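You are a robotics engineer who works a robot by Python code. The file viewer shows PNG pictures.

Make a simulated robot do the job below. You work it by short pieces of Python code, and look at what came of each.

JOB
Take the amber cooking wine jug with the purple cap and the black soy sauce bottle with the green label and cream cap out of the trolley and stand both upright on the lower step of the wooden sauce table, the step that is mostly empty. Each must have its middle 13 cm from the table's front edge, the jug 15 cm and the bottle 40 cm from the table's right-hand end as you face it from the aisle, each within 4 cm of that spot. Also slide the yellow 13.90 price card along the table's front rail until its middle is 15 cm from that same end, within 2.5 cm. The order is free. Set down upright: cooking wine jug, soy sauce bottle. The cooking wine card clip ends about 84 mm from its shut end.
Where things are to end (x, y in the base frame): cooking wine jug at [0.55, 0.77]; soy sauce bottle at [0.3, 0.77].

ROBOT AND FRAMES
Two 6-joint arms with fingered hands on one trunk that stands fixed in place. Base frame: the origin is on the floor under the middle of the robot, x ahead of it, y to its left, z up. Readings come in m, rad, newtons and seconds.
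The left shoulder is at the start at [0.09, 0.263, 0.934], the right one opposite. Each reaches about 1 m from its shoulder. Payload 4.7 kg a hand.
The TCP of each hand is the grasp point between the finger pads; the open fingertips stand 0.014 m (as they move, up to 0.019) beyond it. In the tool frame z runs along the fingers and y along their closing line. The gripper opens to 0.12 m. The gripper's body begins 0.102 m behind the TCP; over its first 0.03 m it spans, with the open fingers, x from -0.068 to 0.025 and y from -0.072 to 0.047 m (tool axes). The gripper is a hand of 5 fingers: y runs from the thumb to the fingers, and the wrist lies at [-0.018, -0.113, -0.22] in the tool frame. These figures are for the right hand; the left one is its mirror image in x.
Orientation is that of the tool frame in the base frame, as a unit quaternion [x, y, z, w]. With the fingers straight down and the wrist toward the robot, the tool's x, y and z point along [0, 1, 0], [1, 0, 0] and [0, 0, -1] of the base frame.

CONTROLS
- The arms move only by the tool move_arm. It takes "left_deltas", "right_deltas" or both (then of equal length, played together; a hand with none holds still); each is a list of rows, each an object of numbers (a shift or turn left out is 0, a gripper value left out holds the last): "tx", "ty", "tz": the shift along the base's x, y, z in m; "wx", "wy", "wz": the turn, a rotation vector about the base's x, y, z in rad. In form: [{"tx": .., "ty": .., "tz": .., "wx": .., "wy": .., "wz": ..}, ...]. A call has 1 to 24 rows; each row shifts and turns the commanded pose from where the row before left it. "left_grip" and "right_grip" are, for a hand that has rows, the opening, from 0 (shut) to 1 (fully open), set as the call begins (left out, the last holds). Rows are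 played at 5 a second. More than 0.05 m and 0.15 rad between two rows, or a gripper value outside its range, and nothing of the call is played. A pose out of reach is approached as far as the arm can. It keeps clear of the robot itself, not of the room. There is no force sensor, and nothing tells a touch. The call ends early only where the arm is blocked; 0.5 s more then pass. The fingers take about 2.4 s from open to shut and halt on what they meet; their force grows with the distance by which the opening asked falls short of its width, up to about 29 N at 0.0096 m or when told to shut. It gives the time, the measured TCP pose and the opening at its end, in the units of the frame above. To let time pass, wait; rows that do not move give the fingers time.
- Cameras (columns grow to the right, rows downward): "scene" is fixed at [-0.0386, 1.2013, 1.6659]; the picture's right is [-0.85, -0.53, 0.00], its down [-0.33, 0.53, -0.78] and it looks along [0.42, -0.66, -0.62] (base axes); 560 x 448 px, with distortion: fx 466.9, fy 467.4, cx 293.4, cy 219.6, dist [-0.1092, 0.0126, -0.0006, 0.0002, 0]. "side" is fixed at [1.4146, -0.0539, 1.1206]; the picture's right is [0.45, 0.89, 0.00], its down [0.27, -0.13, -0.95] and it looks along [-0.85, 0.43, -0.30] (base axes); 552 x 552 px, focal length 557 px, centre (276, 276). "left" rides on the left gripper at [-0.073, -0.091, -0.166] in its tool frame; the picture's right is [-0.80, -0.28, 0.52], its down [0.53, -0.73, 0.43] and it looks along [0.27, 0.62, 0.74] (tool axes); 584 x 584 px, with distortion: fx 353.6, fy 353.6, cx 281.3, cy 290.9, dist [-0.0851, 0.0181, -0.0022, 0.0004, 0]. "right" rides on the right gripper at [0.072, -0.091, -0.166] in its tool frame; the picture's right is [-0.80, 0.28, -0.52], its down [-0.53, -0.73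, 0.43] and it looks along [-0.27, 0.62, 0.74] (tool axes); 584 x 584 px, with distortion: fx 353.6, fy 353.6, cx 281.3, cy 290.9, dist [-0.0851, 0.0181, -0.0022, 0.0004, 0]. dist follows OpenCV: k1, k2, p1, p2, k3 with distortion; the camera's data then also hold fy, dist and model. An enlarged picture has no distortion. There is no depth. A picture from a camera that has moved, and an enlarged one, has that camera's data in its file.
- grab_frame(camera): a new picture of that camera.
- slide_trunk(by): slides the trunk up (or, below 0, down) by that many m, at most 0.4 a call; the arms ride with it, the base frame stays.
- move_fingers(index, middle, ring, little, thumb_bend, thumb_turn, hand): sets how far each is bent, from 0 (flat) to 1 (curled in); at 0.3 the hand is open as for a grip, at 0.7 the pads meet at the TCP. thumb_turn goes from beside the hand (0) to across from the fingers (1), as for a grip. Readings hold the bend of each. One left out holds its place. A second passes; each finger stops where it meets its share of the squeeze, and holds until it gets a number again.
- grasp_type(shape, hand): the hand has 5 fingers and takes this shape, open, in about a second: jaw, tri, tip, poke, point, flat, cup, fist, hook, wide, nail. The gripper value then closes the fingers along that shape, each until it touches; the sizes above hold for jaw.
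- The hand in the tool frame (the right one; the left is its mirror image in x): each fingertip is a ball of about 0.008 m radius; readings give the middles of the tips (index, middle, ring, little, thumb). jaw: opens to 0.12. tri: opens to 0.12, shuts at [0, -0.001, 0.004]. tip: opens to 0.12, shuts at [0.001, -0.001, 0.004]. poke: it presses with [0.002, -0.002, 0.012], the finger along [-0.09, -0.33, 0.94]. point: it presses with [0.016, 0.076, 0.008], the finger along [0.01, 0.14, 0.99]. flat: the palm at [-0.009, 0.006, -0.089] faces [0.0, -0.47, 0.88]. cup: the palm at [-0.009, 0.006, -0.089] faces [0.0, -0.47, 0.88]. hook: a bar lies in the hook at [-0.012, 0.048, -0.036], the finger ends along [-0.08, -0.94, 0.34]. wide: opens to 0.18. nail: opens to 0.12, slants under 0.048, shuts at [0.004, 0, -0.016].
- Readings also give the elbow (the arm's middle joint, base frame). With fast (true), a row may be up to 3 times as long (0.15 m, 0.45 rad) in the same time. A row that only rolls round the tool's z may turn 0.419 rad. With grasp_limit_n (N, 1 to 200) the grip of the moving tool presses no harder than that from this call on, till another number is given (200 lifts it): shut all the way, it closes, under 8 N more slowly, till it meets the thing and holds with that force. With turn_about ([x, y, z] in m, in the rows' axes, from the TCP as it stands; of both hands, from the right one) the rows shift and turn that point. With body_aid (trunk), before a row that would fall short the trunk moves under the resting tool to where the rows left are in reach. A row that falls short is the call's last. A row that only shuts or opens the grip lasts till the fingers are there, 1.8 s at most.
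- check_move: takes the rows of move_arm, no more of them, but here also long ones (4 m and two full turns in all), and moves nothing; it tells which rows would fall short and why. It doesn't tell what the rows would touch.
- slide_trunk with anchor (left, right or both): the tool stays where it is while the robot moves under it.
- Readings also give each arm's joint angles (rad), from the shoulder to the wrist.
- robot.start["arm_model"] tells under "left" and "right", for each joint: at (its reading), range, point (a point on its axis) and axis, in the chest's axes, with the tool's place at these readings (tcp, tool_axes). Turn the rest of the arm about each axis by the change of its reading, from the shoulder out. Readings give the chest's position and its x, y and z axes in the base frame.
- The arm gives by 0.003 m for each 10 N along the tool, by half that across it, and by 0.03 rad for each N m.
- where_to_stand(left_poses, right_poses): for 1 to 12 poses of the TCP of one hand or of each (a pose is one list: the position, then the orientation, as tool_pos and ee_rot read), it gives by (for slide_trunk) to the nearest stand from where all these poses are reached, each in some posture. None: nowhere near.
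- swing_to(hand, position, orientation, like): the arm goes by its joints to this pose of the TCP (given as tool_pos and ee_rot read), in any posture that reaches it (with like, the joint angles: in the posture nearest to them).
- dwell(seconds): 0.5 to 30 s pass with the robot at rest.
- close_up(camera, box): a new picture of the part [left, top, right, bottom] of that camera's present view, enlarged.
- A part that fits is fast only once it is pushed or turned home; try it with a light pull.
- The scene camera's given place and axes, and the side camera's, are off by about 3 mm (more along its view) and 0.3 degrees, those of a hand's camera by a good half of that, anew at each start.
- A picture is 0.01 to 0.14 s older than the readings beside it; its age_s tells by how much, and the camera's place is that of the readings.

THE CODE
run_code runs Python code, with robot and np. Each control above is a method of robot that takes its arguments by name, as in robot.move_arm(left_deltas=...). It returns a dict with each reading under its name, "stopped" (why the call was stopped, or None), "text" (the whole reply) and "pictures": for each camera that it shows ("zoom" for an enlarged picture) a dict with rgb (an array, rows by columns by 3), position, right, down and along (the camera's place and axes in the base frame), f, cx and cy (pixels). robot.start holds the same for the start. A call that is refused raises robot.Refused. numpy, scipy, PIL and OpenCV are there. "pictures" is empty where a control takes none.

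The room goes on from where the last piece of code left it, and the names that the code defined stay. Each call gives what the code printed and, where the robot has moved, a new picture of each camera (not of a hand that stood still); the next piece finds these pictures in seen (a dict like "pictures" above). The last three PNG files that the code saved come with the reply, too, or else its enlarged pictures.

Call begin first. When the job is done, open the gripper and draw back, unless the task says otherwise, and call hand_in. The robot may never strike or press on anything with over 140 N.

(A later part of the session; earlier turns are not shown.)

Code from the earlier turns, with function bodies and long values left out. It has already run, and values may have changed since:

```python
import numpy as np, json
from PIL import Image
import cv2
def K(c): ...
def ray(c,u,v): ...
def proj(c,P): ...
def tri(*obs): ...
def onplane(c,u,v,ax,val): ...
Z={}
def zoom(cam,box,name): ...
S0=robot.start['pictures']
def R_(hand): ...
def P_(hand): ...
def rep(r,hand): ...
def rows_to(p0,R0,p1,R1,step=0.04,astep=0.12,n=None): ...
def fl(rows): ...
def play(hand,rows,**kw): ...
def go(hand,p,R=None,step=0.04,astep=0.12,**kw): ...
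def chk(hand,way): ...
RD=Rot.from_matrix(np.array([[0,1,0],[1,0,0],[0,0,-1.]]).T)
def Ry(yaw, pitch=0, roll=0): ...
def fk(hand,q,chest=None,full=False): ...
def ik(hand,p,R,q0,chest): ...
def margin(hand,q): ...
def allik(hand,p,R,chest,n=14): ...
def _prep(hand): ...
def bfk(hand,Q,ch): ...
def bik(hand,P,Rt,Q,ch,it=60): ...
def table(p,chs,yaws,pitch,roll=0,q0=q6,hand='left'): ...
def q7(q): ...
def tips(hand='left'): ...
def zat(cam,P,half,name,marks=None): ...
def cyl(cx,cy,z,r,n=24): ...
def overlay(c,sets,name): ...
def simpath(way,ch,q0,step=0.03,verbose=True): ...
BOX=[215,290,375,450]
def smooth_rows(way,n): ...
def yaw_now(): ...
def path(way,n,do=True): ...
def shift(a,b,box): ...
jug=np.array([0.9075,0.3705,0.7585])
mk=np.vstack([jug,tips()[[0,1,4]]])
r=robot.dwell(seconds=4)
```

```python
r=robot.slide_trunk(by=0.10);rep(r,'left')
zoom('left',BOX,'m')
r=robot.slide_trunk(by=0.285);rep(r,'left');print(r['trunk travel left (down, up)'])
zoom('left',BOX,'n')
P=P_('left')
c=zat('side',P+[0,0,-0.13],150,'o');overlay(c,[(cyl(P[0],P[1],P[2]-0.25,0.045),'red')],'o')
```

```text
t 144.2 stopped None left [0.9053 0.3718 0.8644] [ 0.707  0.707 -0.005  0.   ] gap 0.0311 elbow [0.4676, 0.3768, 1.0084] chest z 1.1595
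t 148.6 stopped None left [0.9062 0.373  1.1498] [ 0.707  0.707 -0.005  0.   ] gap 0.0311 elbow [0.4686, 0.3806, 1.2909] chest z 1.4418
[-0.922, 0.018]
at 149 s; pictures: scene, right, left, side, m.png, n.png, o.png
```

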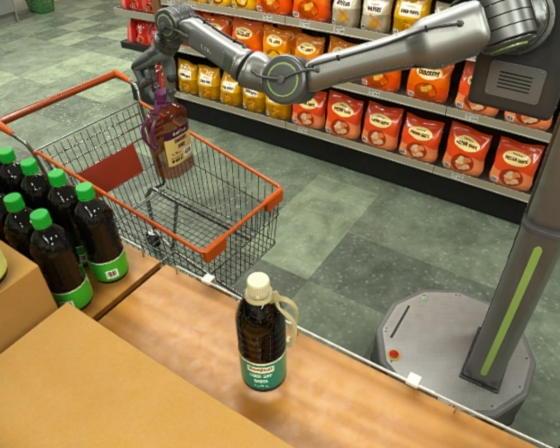

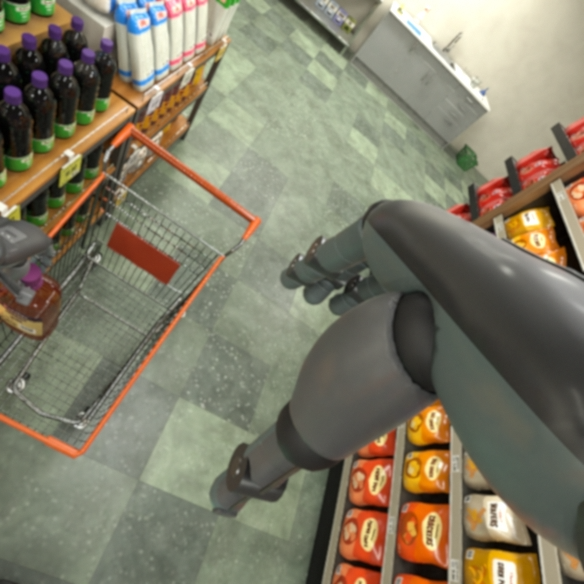

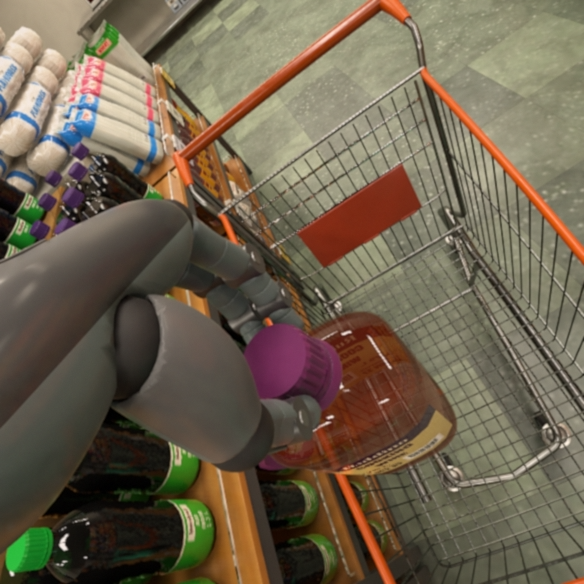

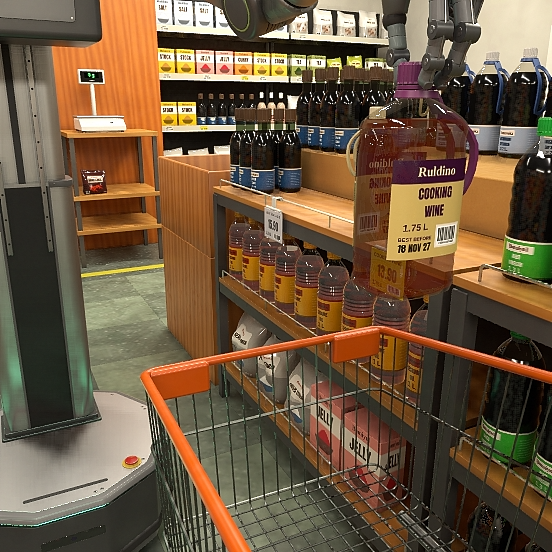

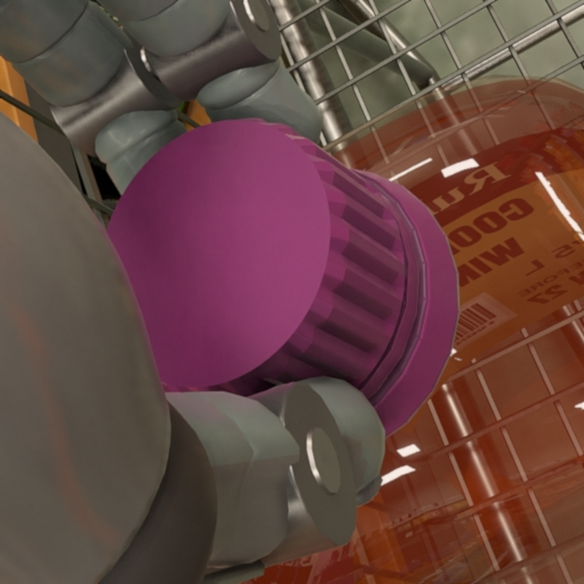

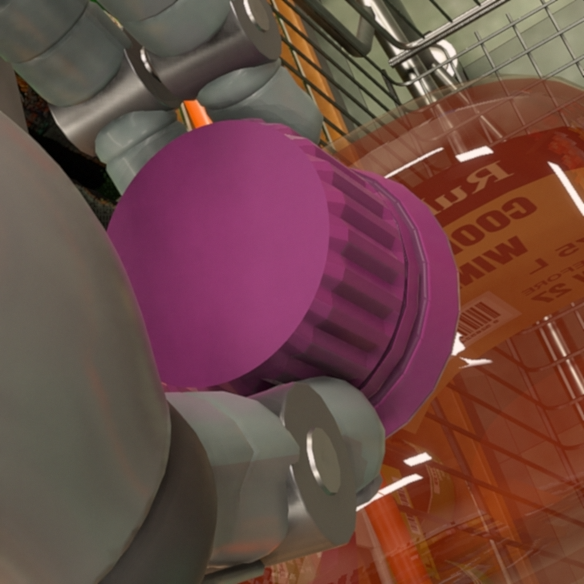

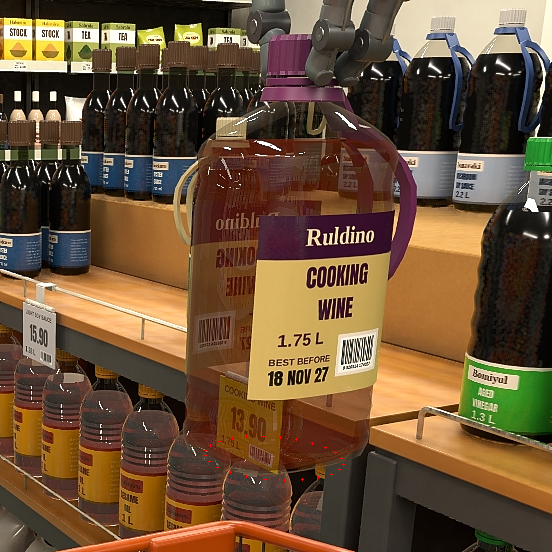

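```python
r=path([([0.82,0.39,1.172],0),([0.61,0.49,1.178],15)],24)
assert r is not None and not r['stopped']
zoom('left',BOX,'m')
r=path([([0.555,0.64,1.175],45),([0.55,0.77,1.165],84)],24)
assert r is not None and not r['stopped']
zoom('left',BOX,'n')
```

```text
max step 0.018372872762392873 0.02826876948850374
every row is in reach
t 154.5 stopped None left [0.6087 0.4898 1.1794] [ 0.608  0.794 -0.004  0.   ] gap 0.0307 elbow [0.2403, 0.597, 1.2311] chest z 1.4433
max step 0.017834255730890543 0.07880203208107875
every row is in reach
t 160.2 stopped None left [0.5506 0.7689 1.1637] [ 0.055  0.998 -0.002  0.001] gap 0.0306 elbow [0.1961, 0.65, 1.3022] chest z 1.442
at 160 s; pictures: scene, left, side, m.png, n.png
```

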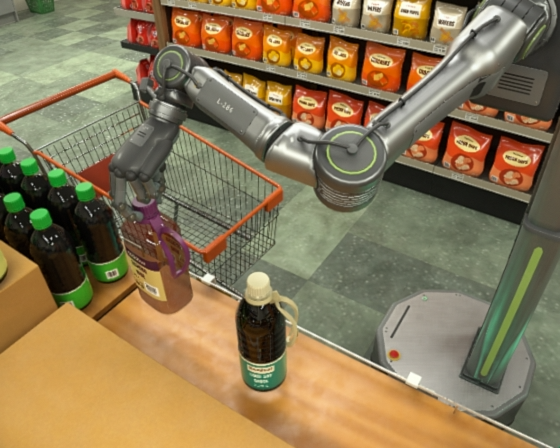

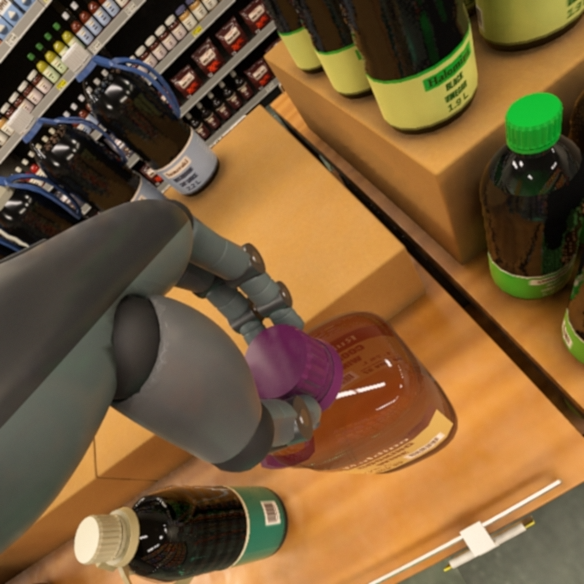

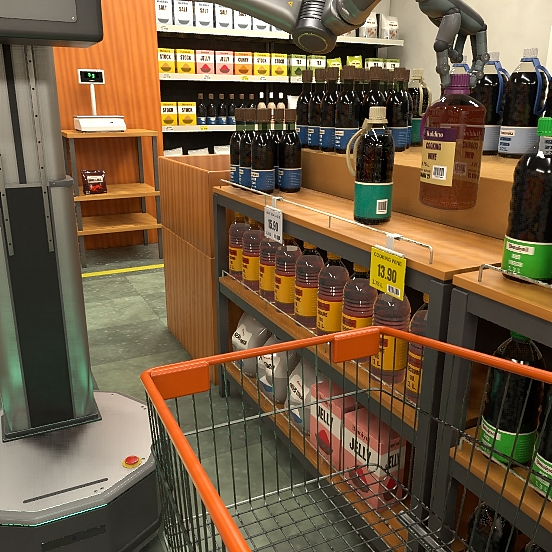

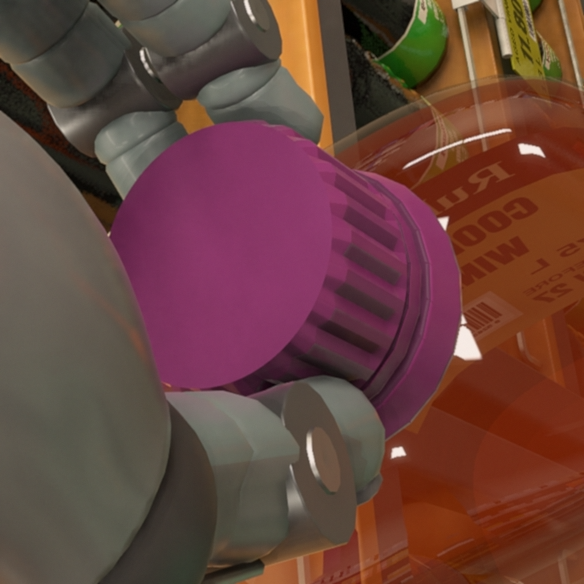

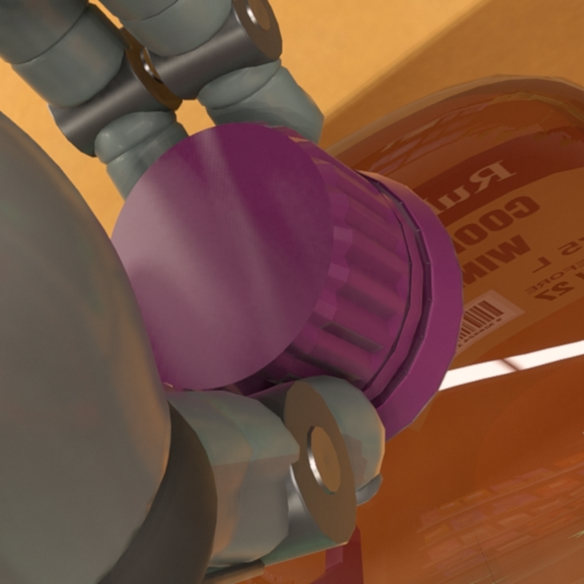

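```python
r=path([([0.55,0.77,1.094],88)],12)
a=zat('side',[0.55,0.7745,0.88],60,'n');overlay(a,[(cyl(0.55,0.7745,0.8325,0.045),'red')],'n')
c=zat('scene',[0.55,0.7745,0.88],60,'o');overlay(c,[(cyl(0.55,0.7745,0.8325,0.045),'red')],'o')
```

```text
max step 0.007469063747572898 0.008057869664511634
every row is in reach
t 163.1 stopped None left [0.549  0.7695 1.0955] [ 0.016  1.    -0.005 -0.002] gap 0.0306 elbow [0.2012, 0.6273, 1.2568] chest z 1.442
at 163 s; pictures: scene, left, side, n.png, o.png
```

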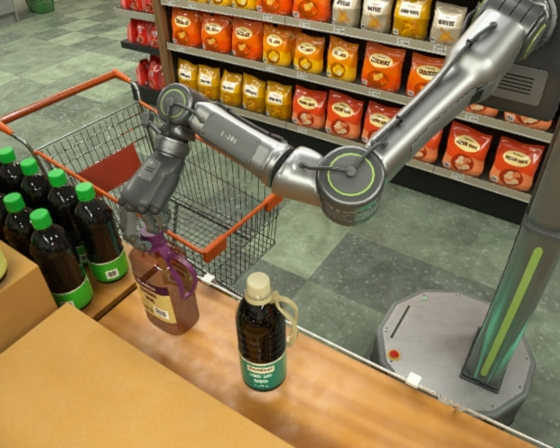

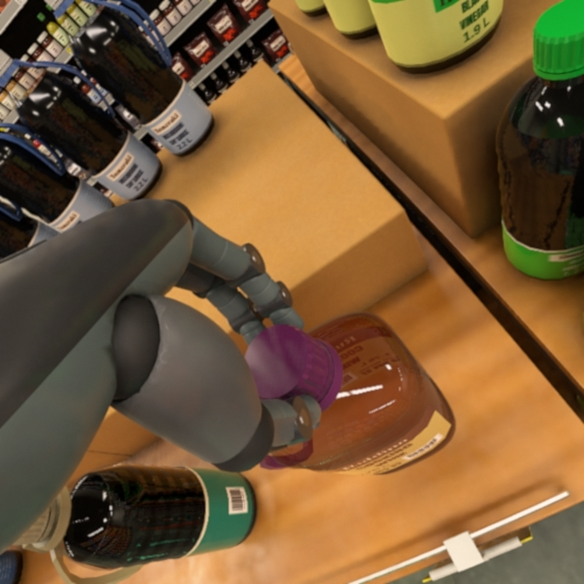

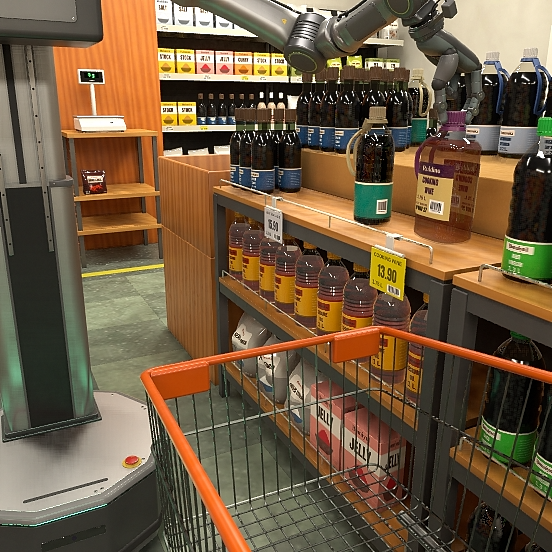

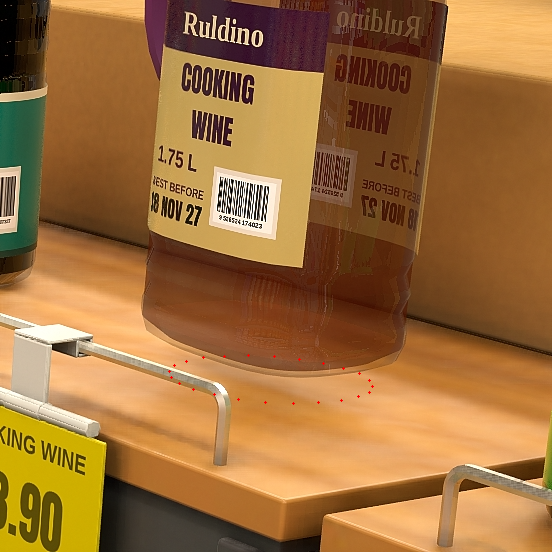

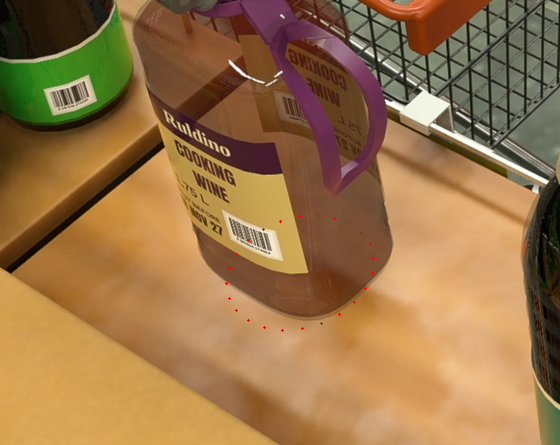

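```python
a=zat('side',[0.55,0.7745,0.88],60,'n')
for rows in ([dict(tz=-0.002)]*5,[dict(tz=-0.001)]*3,[dict(tz=-0.001)]*2,[dict(tz=-0.001)]*2):
    r=play('left',rows+[{}])
    b=zat('side',[0.55,0.7745,0.88],60,'m');print(shift(a,b,(165,55,285,245)))
```

```text
t 164.4 stopped None left [0.5486 0.7696 1.0859] [ 0.016  1.    -0.004 -0.002] gap 0.0306 elbow [0.1981, 0.6258, 1.2496] chest z 1.442
(-1, 23, 0.843)
t 165.3 stopped None left [0.5497 0.7685 1.0822] [ 0.016  1.    -0.004 -0.002] gap 0.0306 elbow [0.2016, 0.6274, 1.2453] chest z 1.442
(-1, 29, 0.935)
t 166.2 stopped None left [0.5497 0.7681 1.0817] [ 0.017  1.    -0.005 -0.001] gap 0.0306 elbow [0.2016, 0.6274, 1.2453] chest z 1.4422
(1, 30, 0.754)
t 166.8 stopped None left [0.5496 0.7693 1.0819] [ 0.015  1.    -0.004  0.   ] gap 0.0309 elbow [0.2007, 0.6264, 1.2496] chest z 1.442
(1, 30, 0.848)
at 167 s; pictures: scene, left, side, n.png, m.png
```

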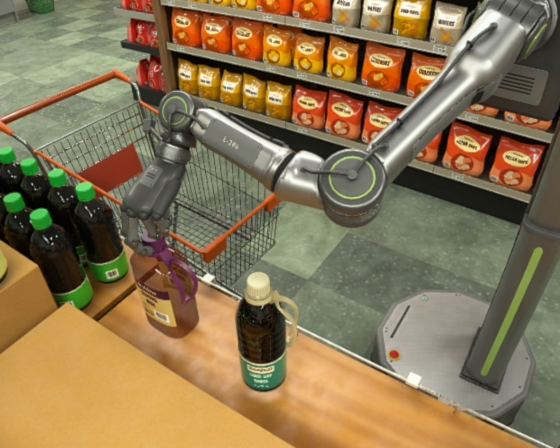

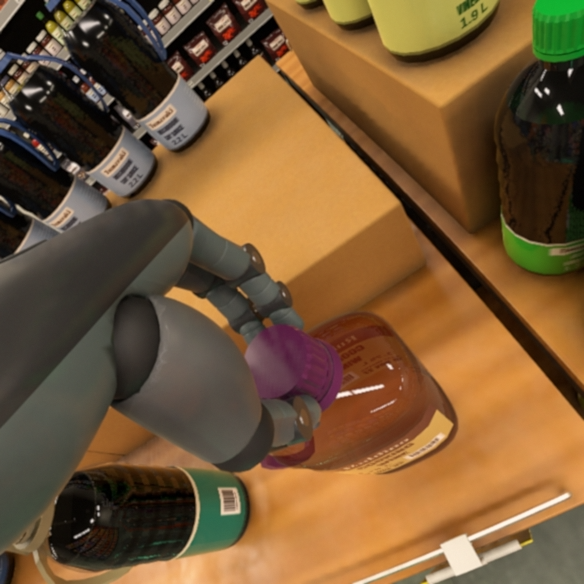

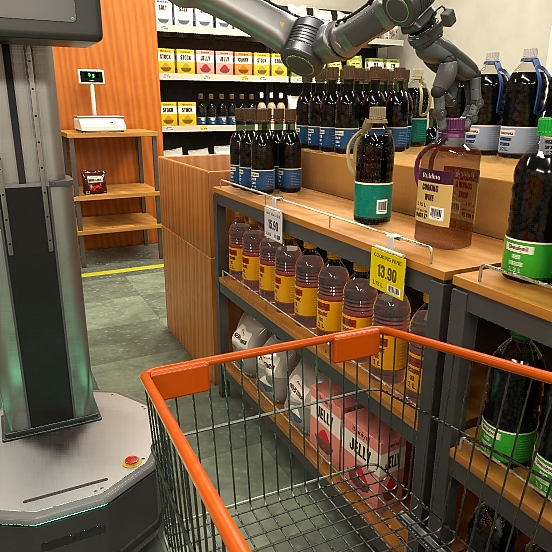

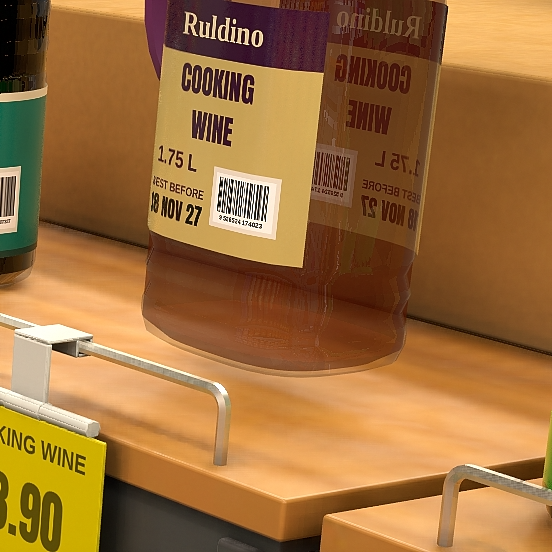

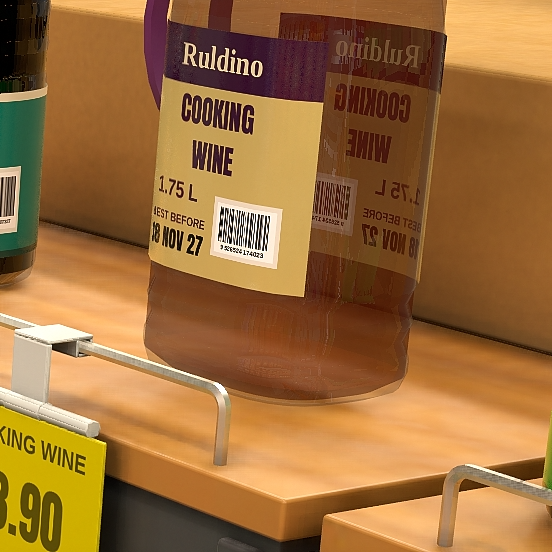

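```python
r=robot.move_arm(left_deltas=[{}],left_grip=0.42);rep(r,'left')
r=robot.move_arm(left_deltas=[{}],left_grip=0.85);rep(r,'left')
r=path([([0.55,0.77,1.17],80)],10)
assert r is not None and not r['stopped']
r=path([([0.56,0.64,1.20],45),([0.60,0.45,1.20],5)],20)
r=robot.move_arm(left_deltas=[{}],left_grip=1.0);rep(r,'left')
r=robot.dwell(seconds=2);rep(r,'left')
c1=zat('scene',[0.43,0.77,1.0],110,'m');c2=zat('side',[0.45,0.76,0.96],110,'n')
```

```text
t 169.5 stopped None left [0.5509 0.7698 1.078 ] [ 0.015  1.    -0.004  0.   ] gap 0.0513 elbow [0.2045, 0.6239, 1.2456] chest z 1.4425
t 170.7 stopped None left [0.551  0.7698 1.0781] [ 0.015  1.    -0.003  0.   ] gap 0.1009 elbow [0.2045, 0.6239, 1.2456] chest z 1.4425
max step 0.011488207268760526 0.0180668631268456
every row is in reach
t 173.1 stopped None left [0.5484 0.7703 1.1685] [ 0.088  0.996 -0.002 -0.002] gap 0.101 elbow [0.192, 0.6559, 1.3098] chest z 1.4425
max step 0.023043633282665614 0.09568110242754048
every row is in reach
t 177.6 stopped None left [0.6018 0.4485 1.202 ] [ 0.675  0.738 -0.003 -0.003] gap 0.101 elbow [0.2553, 0.5967, 1.2357] chest z 1.4431
t 178.3 stopped None left [0.6019 0.4486 1.202 ] [ 0.675  0.738 -0.003 -0.003] gap 0.1136 elbow [0.2553, 0.5967, 1.2357] chest z 1.4431
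t 180.3 stopped None left [0.6018 0.4487 1.202 ] [ 0.675  0.738 -0.003 -0.003] gap 0.1135 elbow [0.2553, 0.5967, 1.2357] chest z 1.4431
at 181 s; pictures: scene, left, side, m.png, n.png
```

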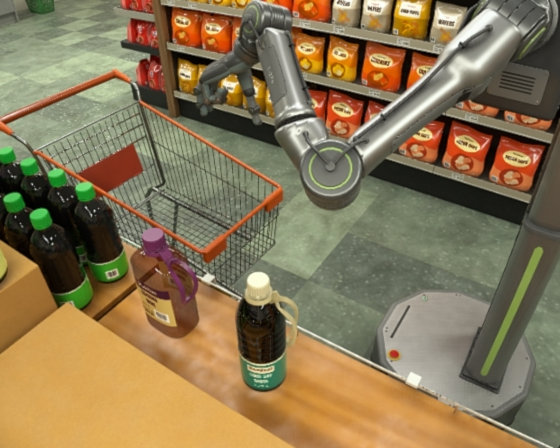

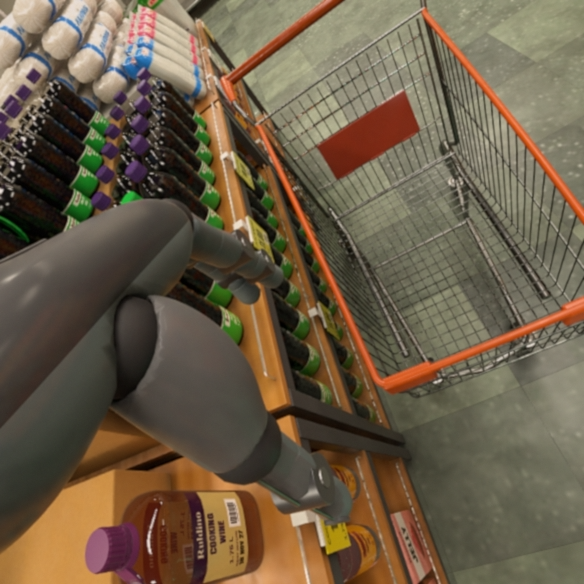

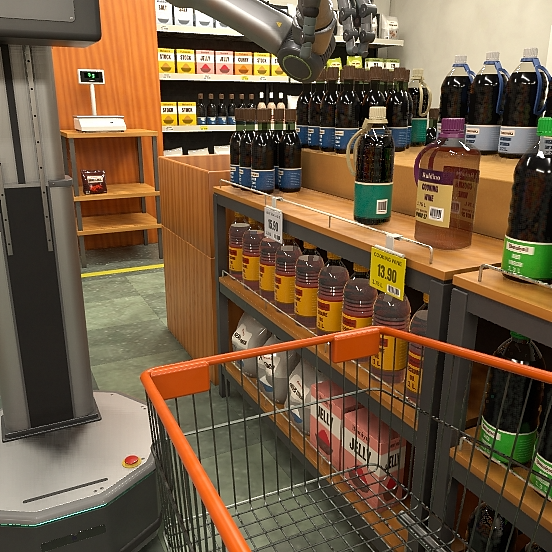

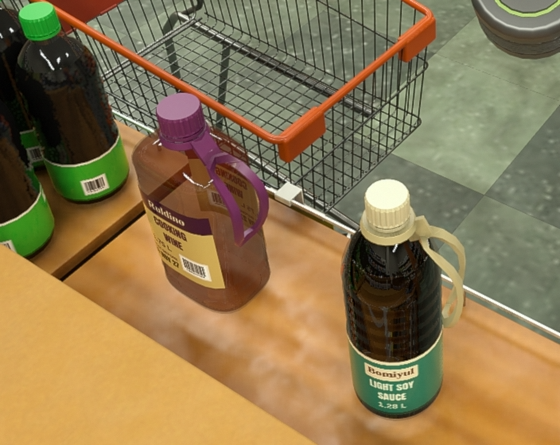

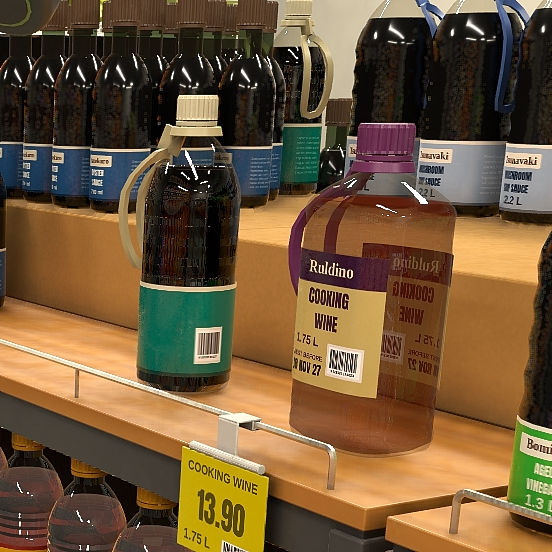

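```python
corner=np.array([0.7006,0.6449])
for nm,a,b in (('jug',(179,106),(388,124)),('soy',(387,193),(198,96))):
    P,e=tri((c1,*a),(c2,*b));print(nm,P,e,'from end %.3f from front %.3f'%(corner[0]-P[0],P[1]-corner[1]))
P,e=tri((c1,289,192),(c2,240,417));print('clip',P,e,'from end %.3f'%(corner[0]-P[0]))
ims=[]
for cam in ('scene','side'):
    now=robot.grab_frame(camera=cam)['pictures'][cam]['rgb']
    d=np.abs(cv2.GaussianBlur(now,(3,3),0).astype(int)-cv2.GaussianBlur(S0[cam]['rgb'],(3,3),0)).clip(0,85).astype(np.uint8)*3
    Image.fromarray(d).save('diff_'+cam+'.png')
```

```text
jug [0.5529 0.7714 1.091 ] [0.001, 0.001] from end 0.148 from front 0.127
soy [0.3006 0.7746 1.1108] [0.001, 0.001] from end 0.400 from front 0.130
clip [0.5498 0.6481 0.8676] [0.0004, 0.0004] from end 0.151
at 183 s; pictures: diff_scene.png, diff_side.png
```

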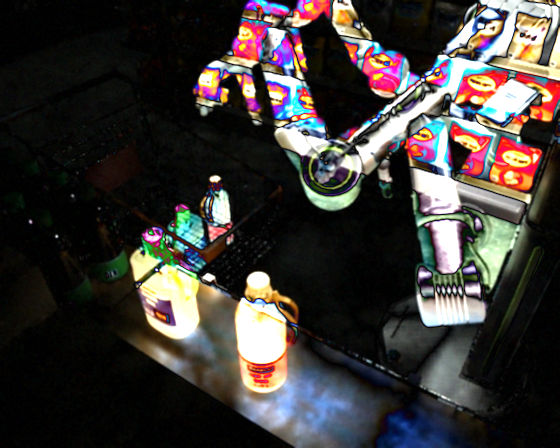

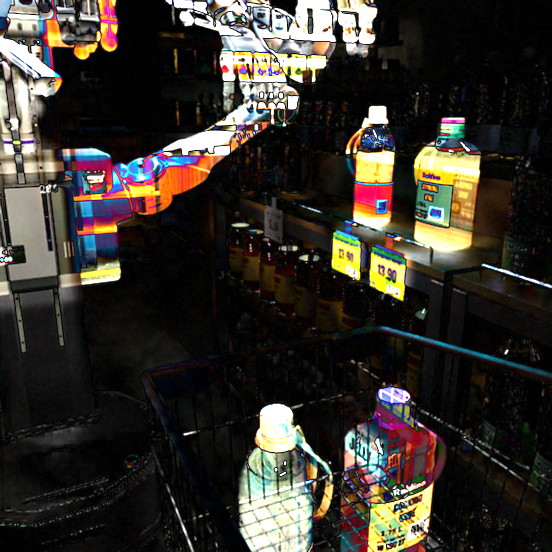

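Request:
hand_in()

```text
Handed in.
```

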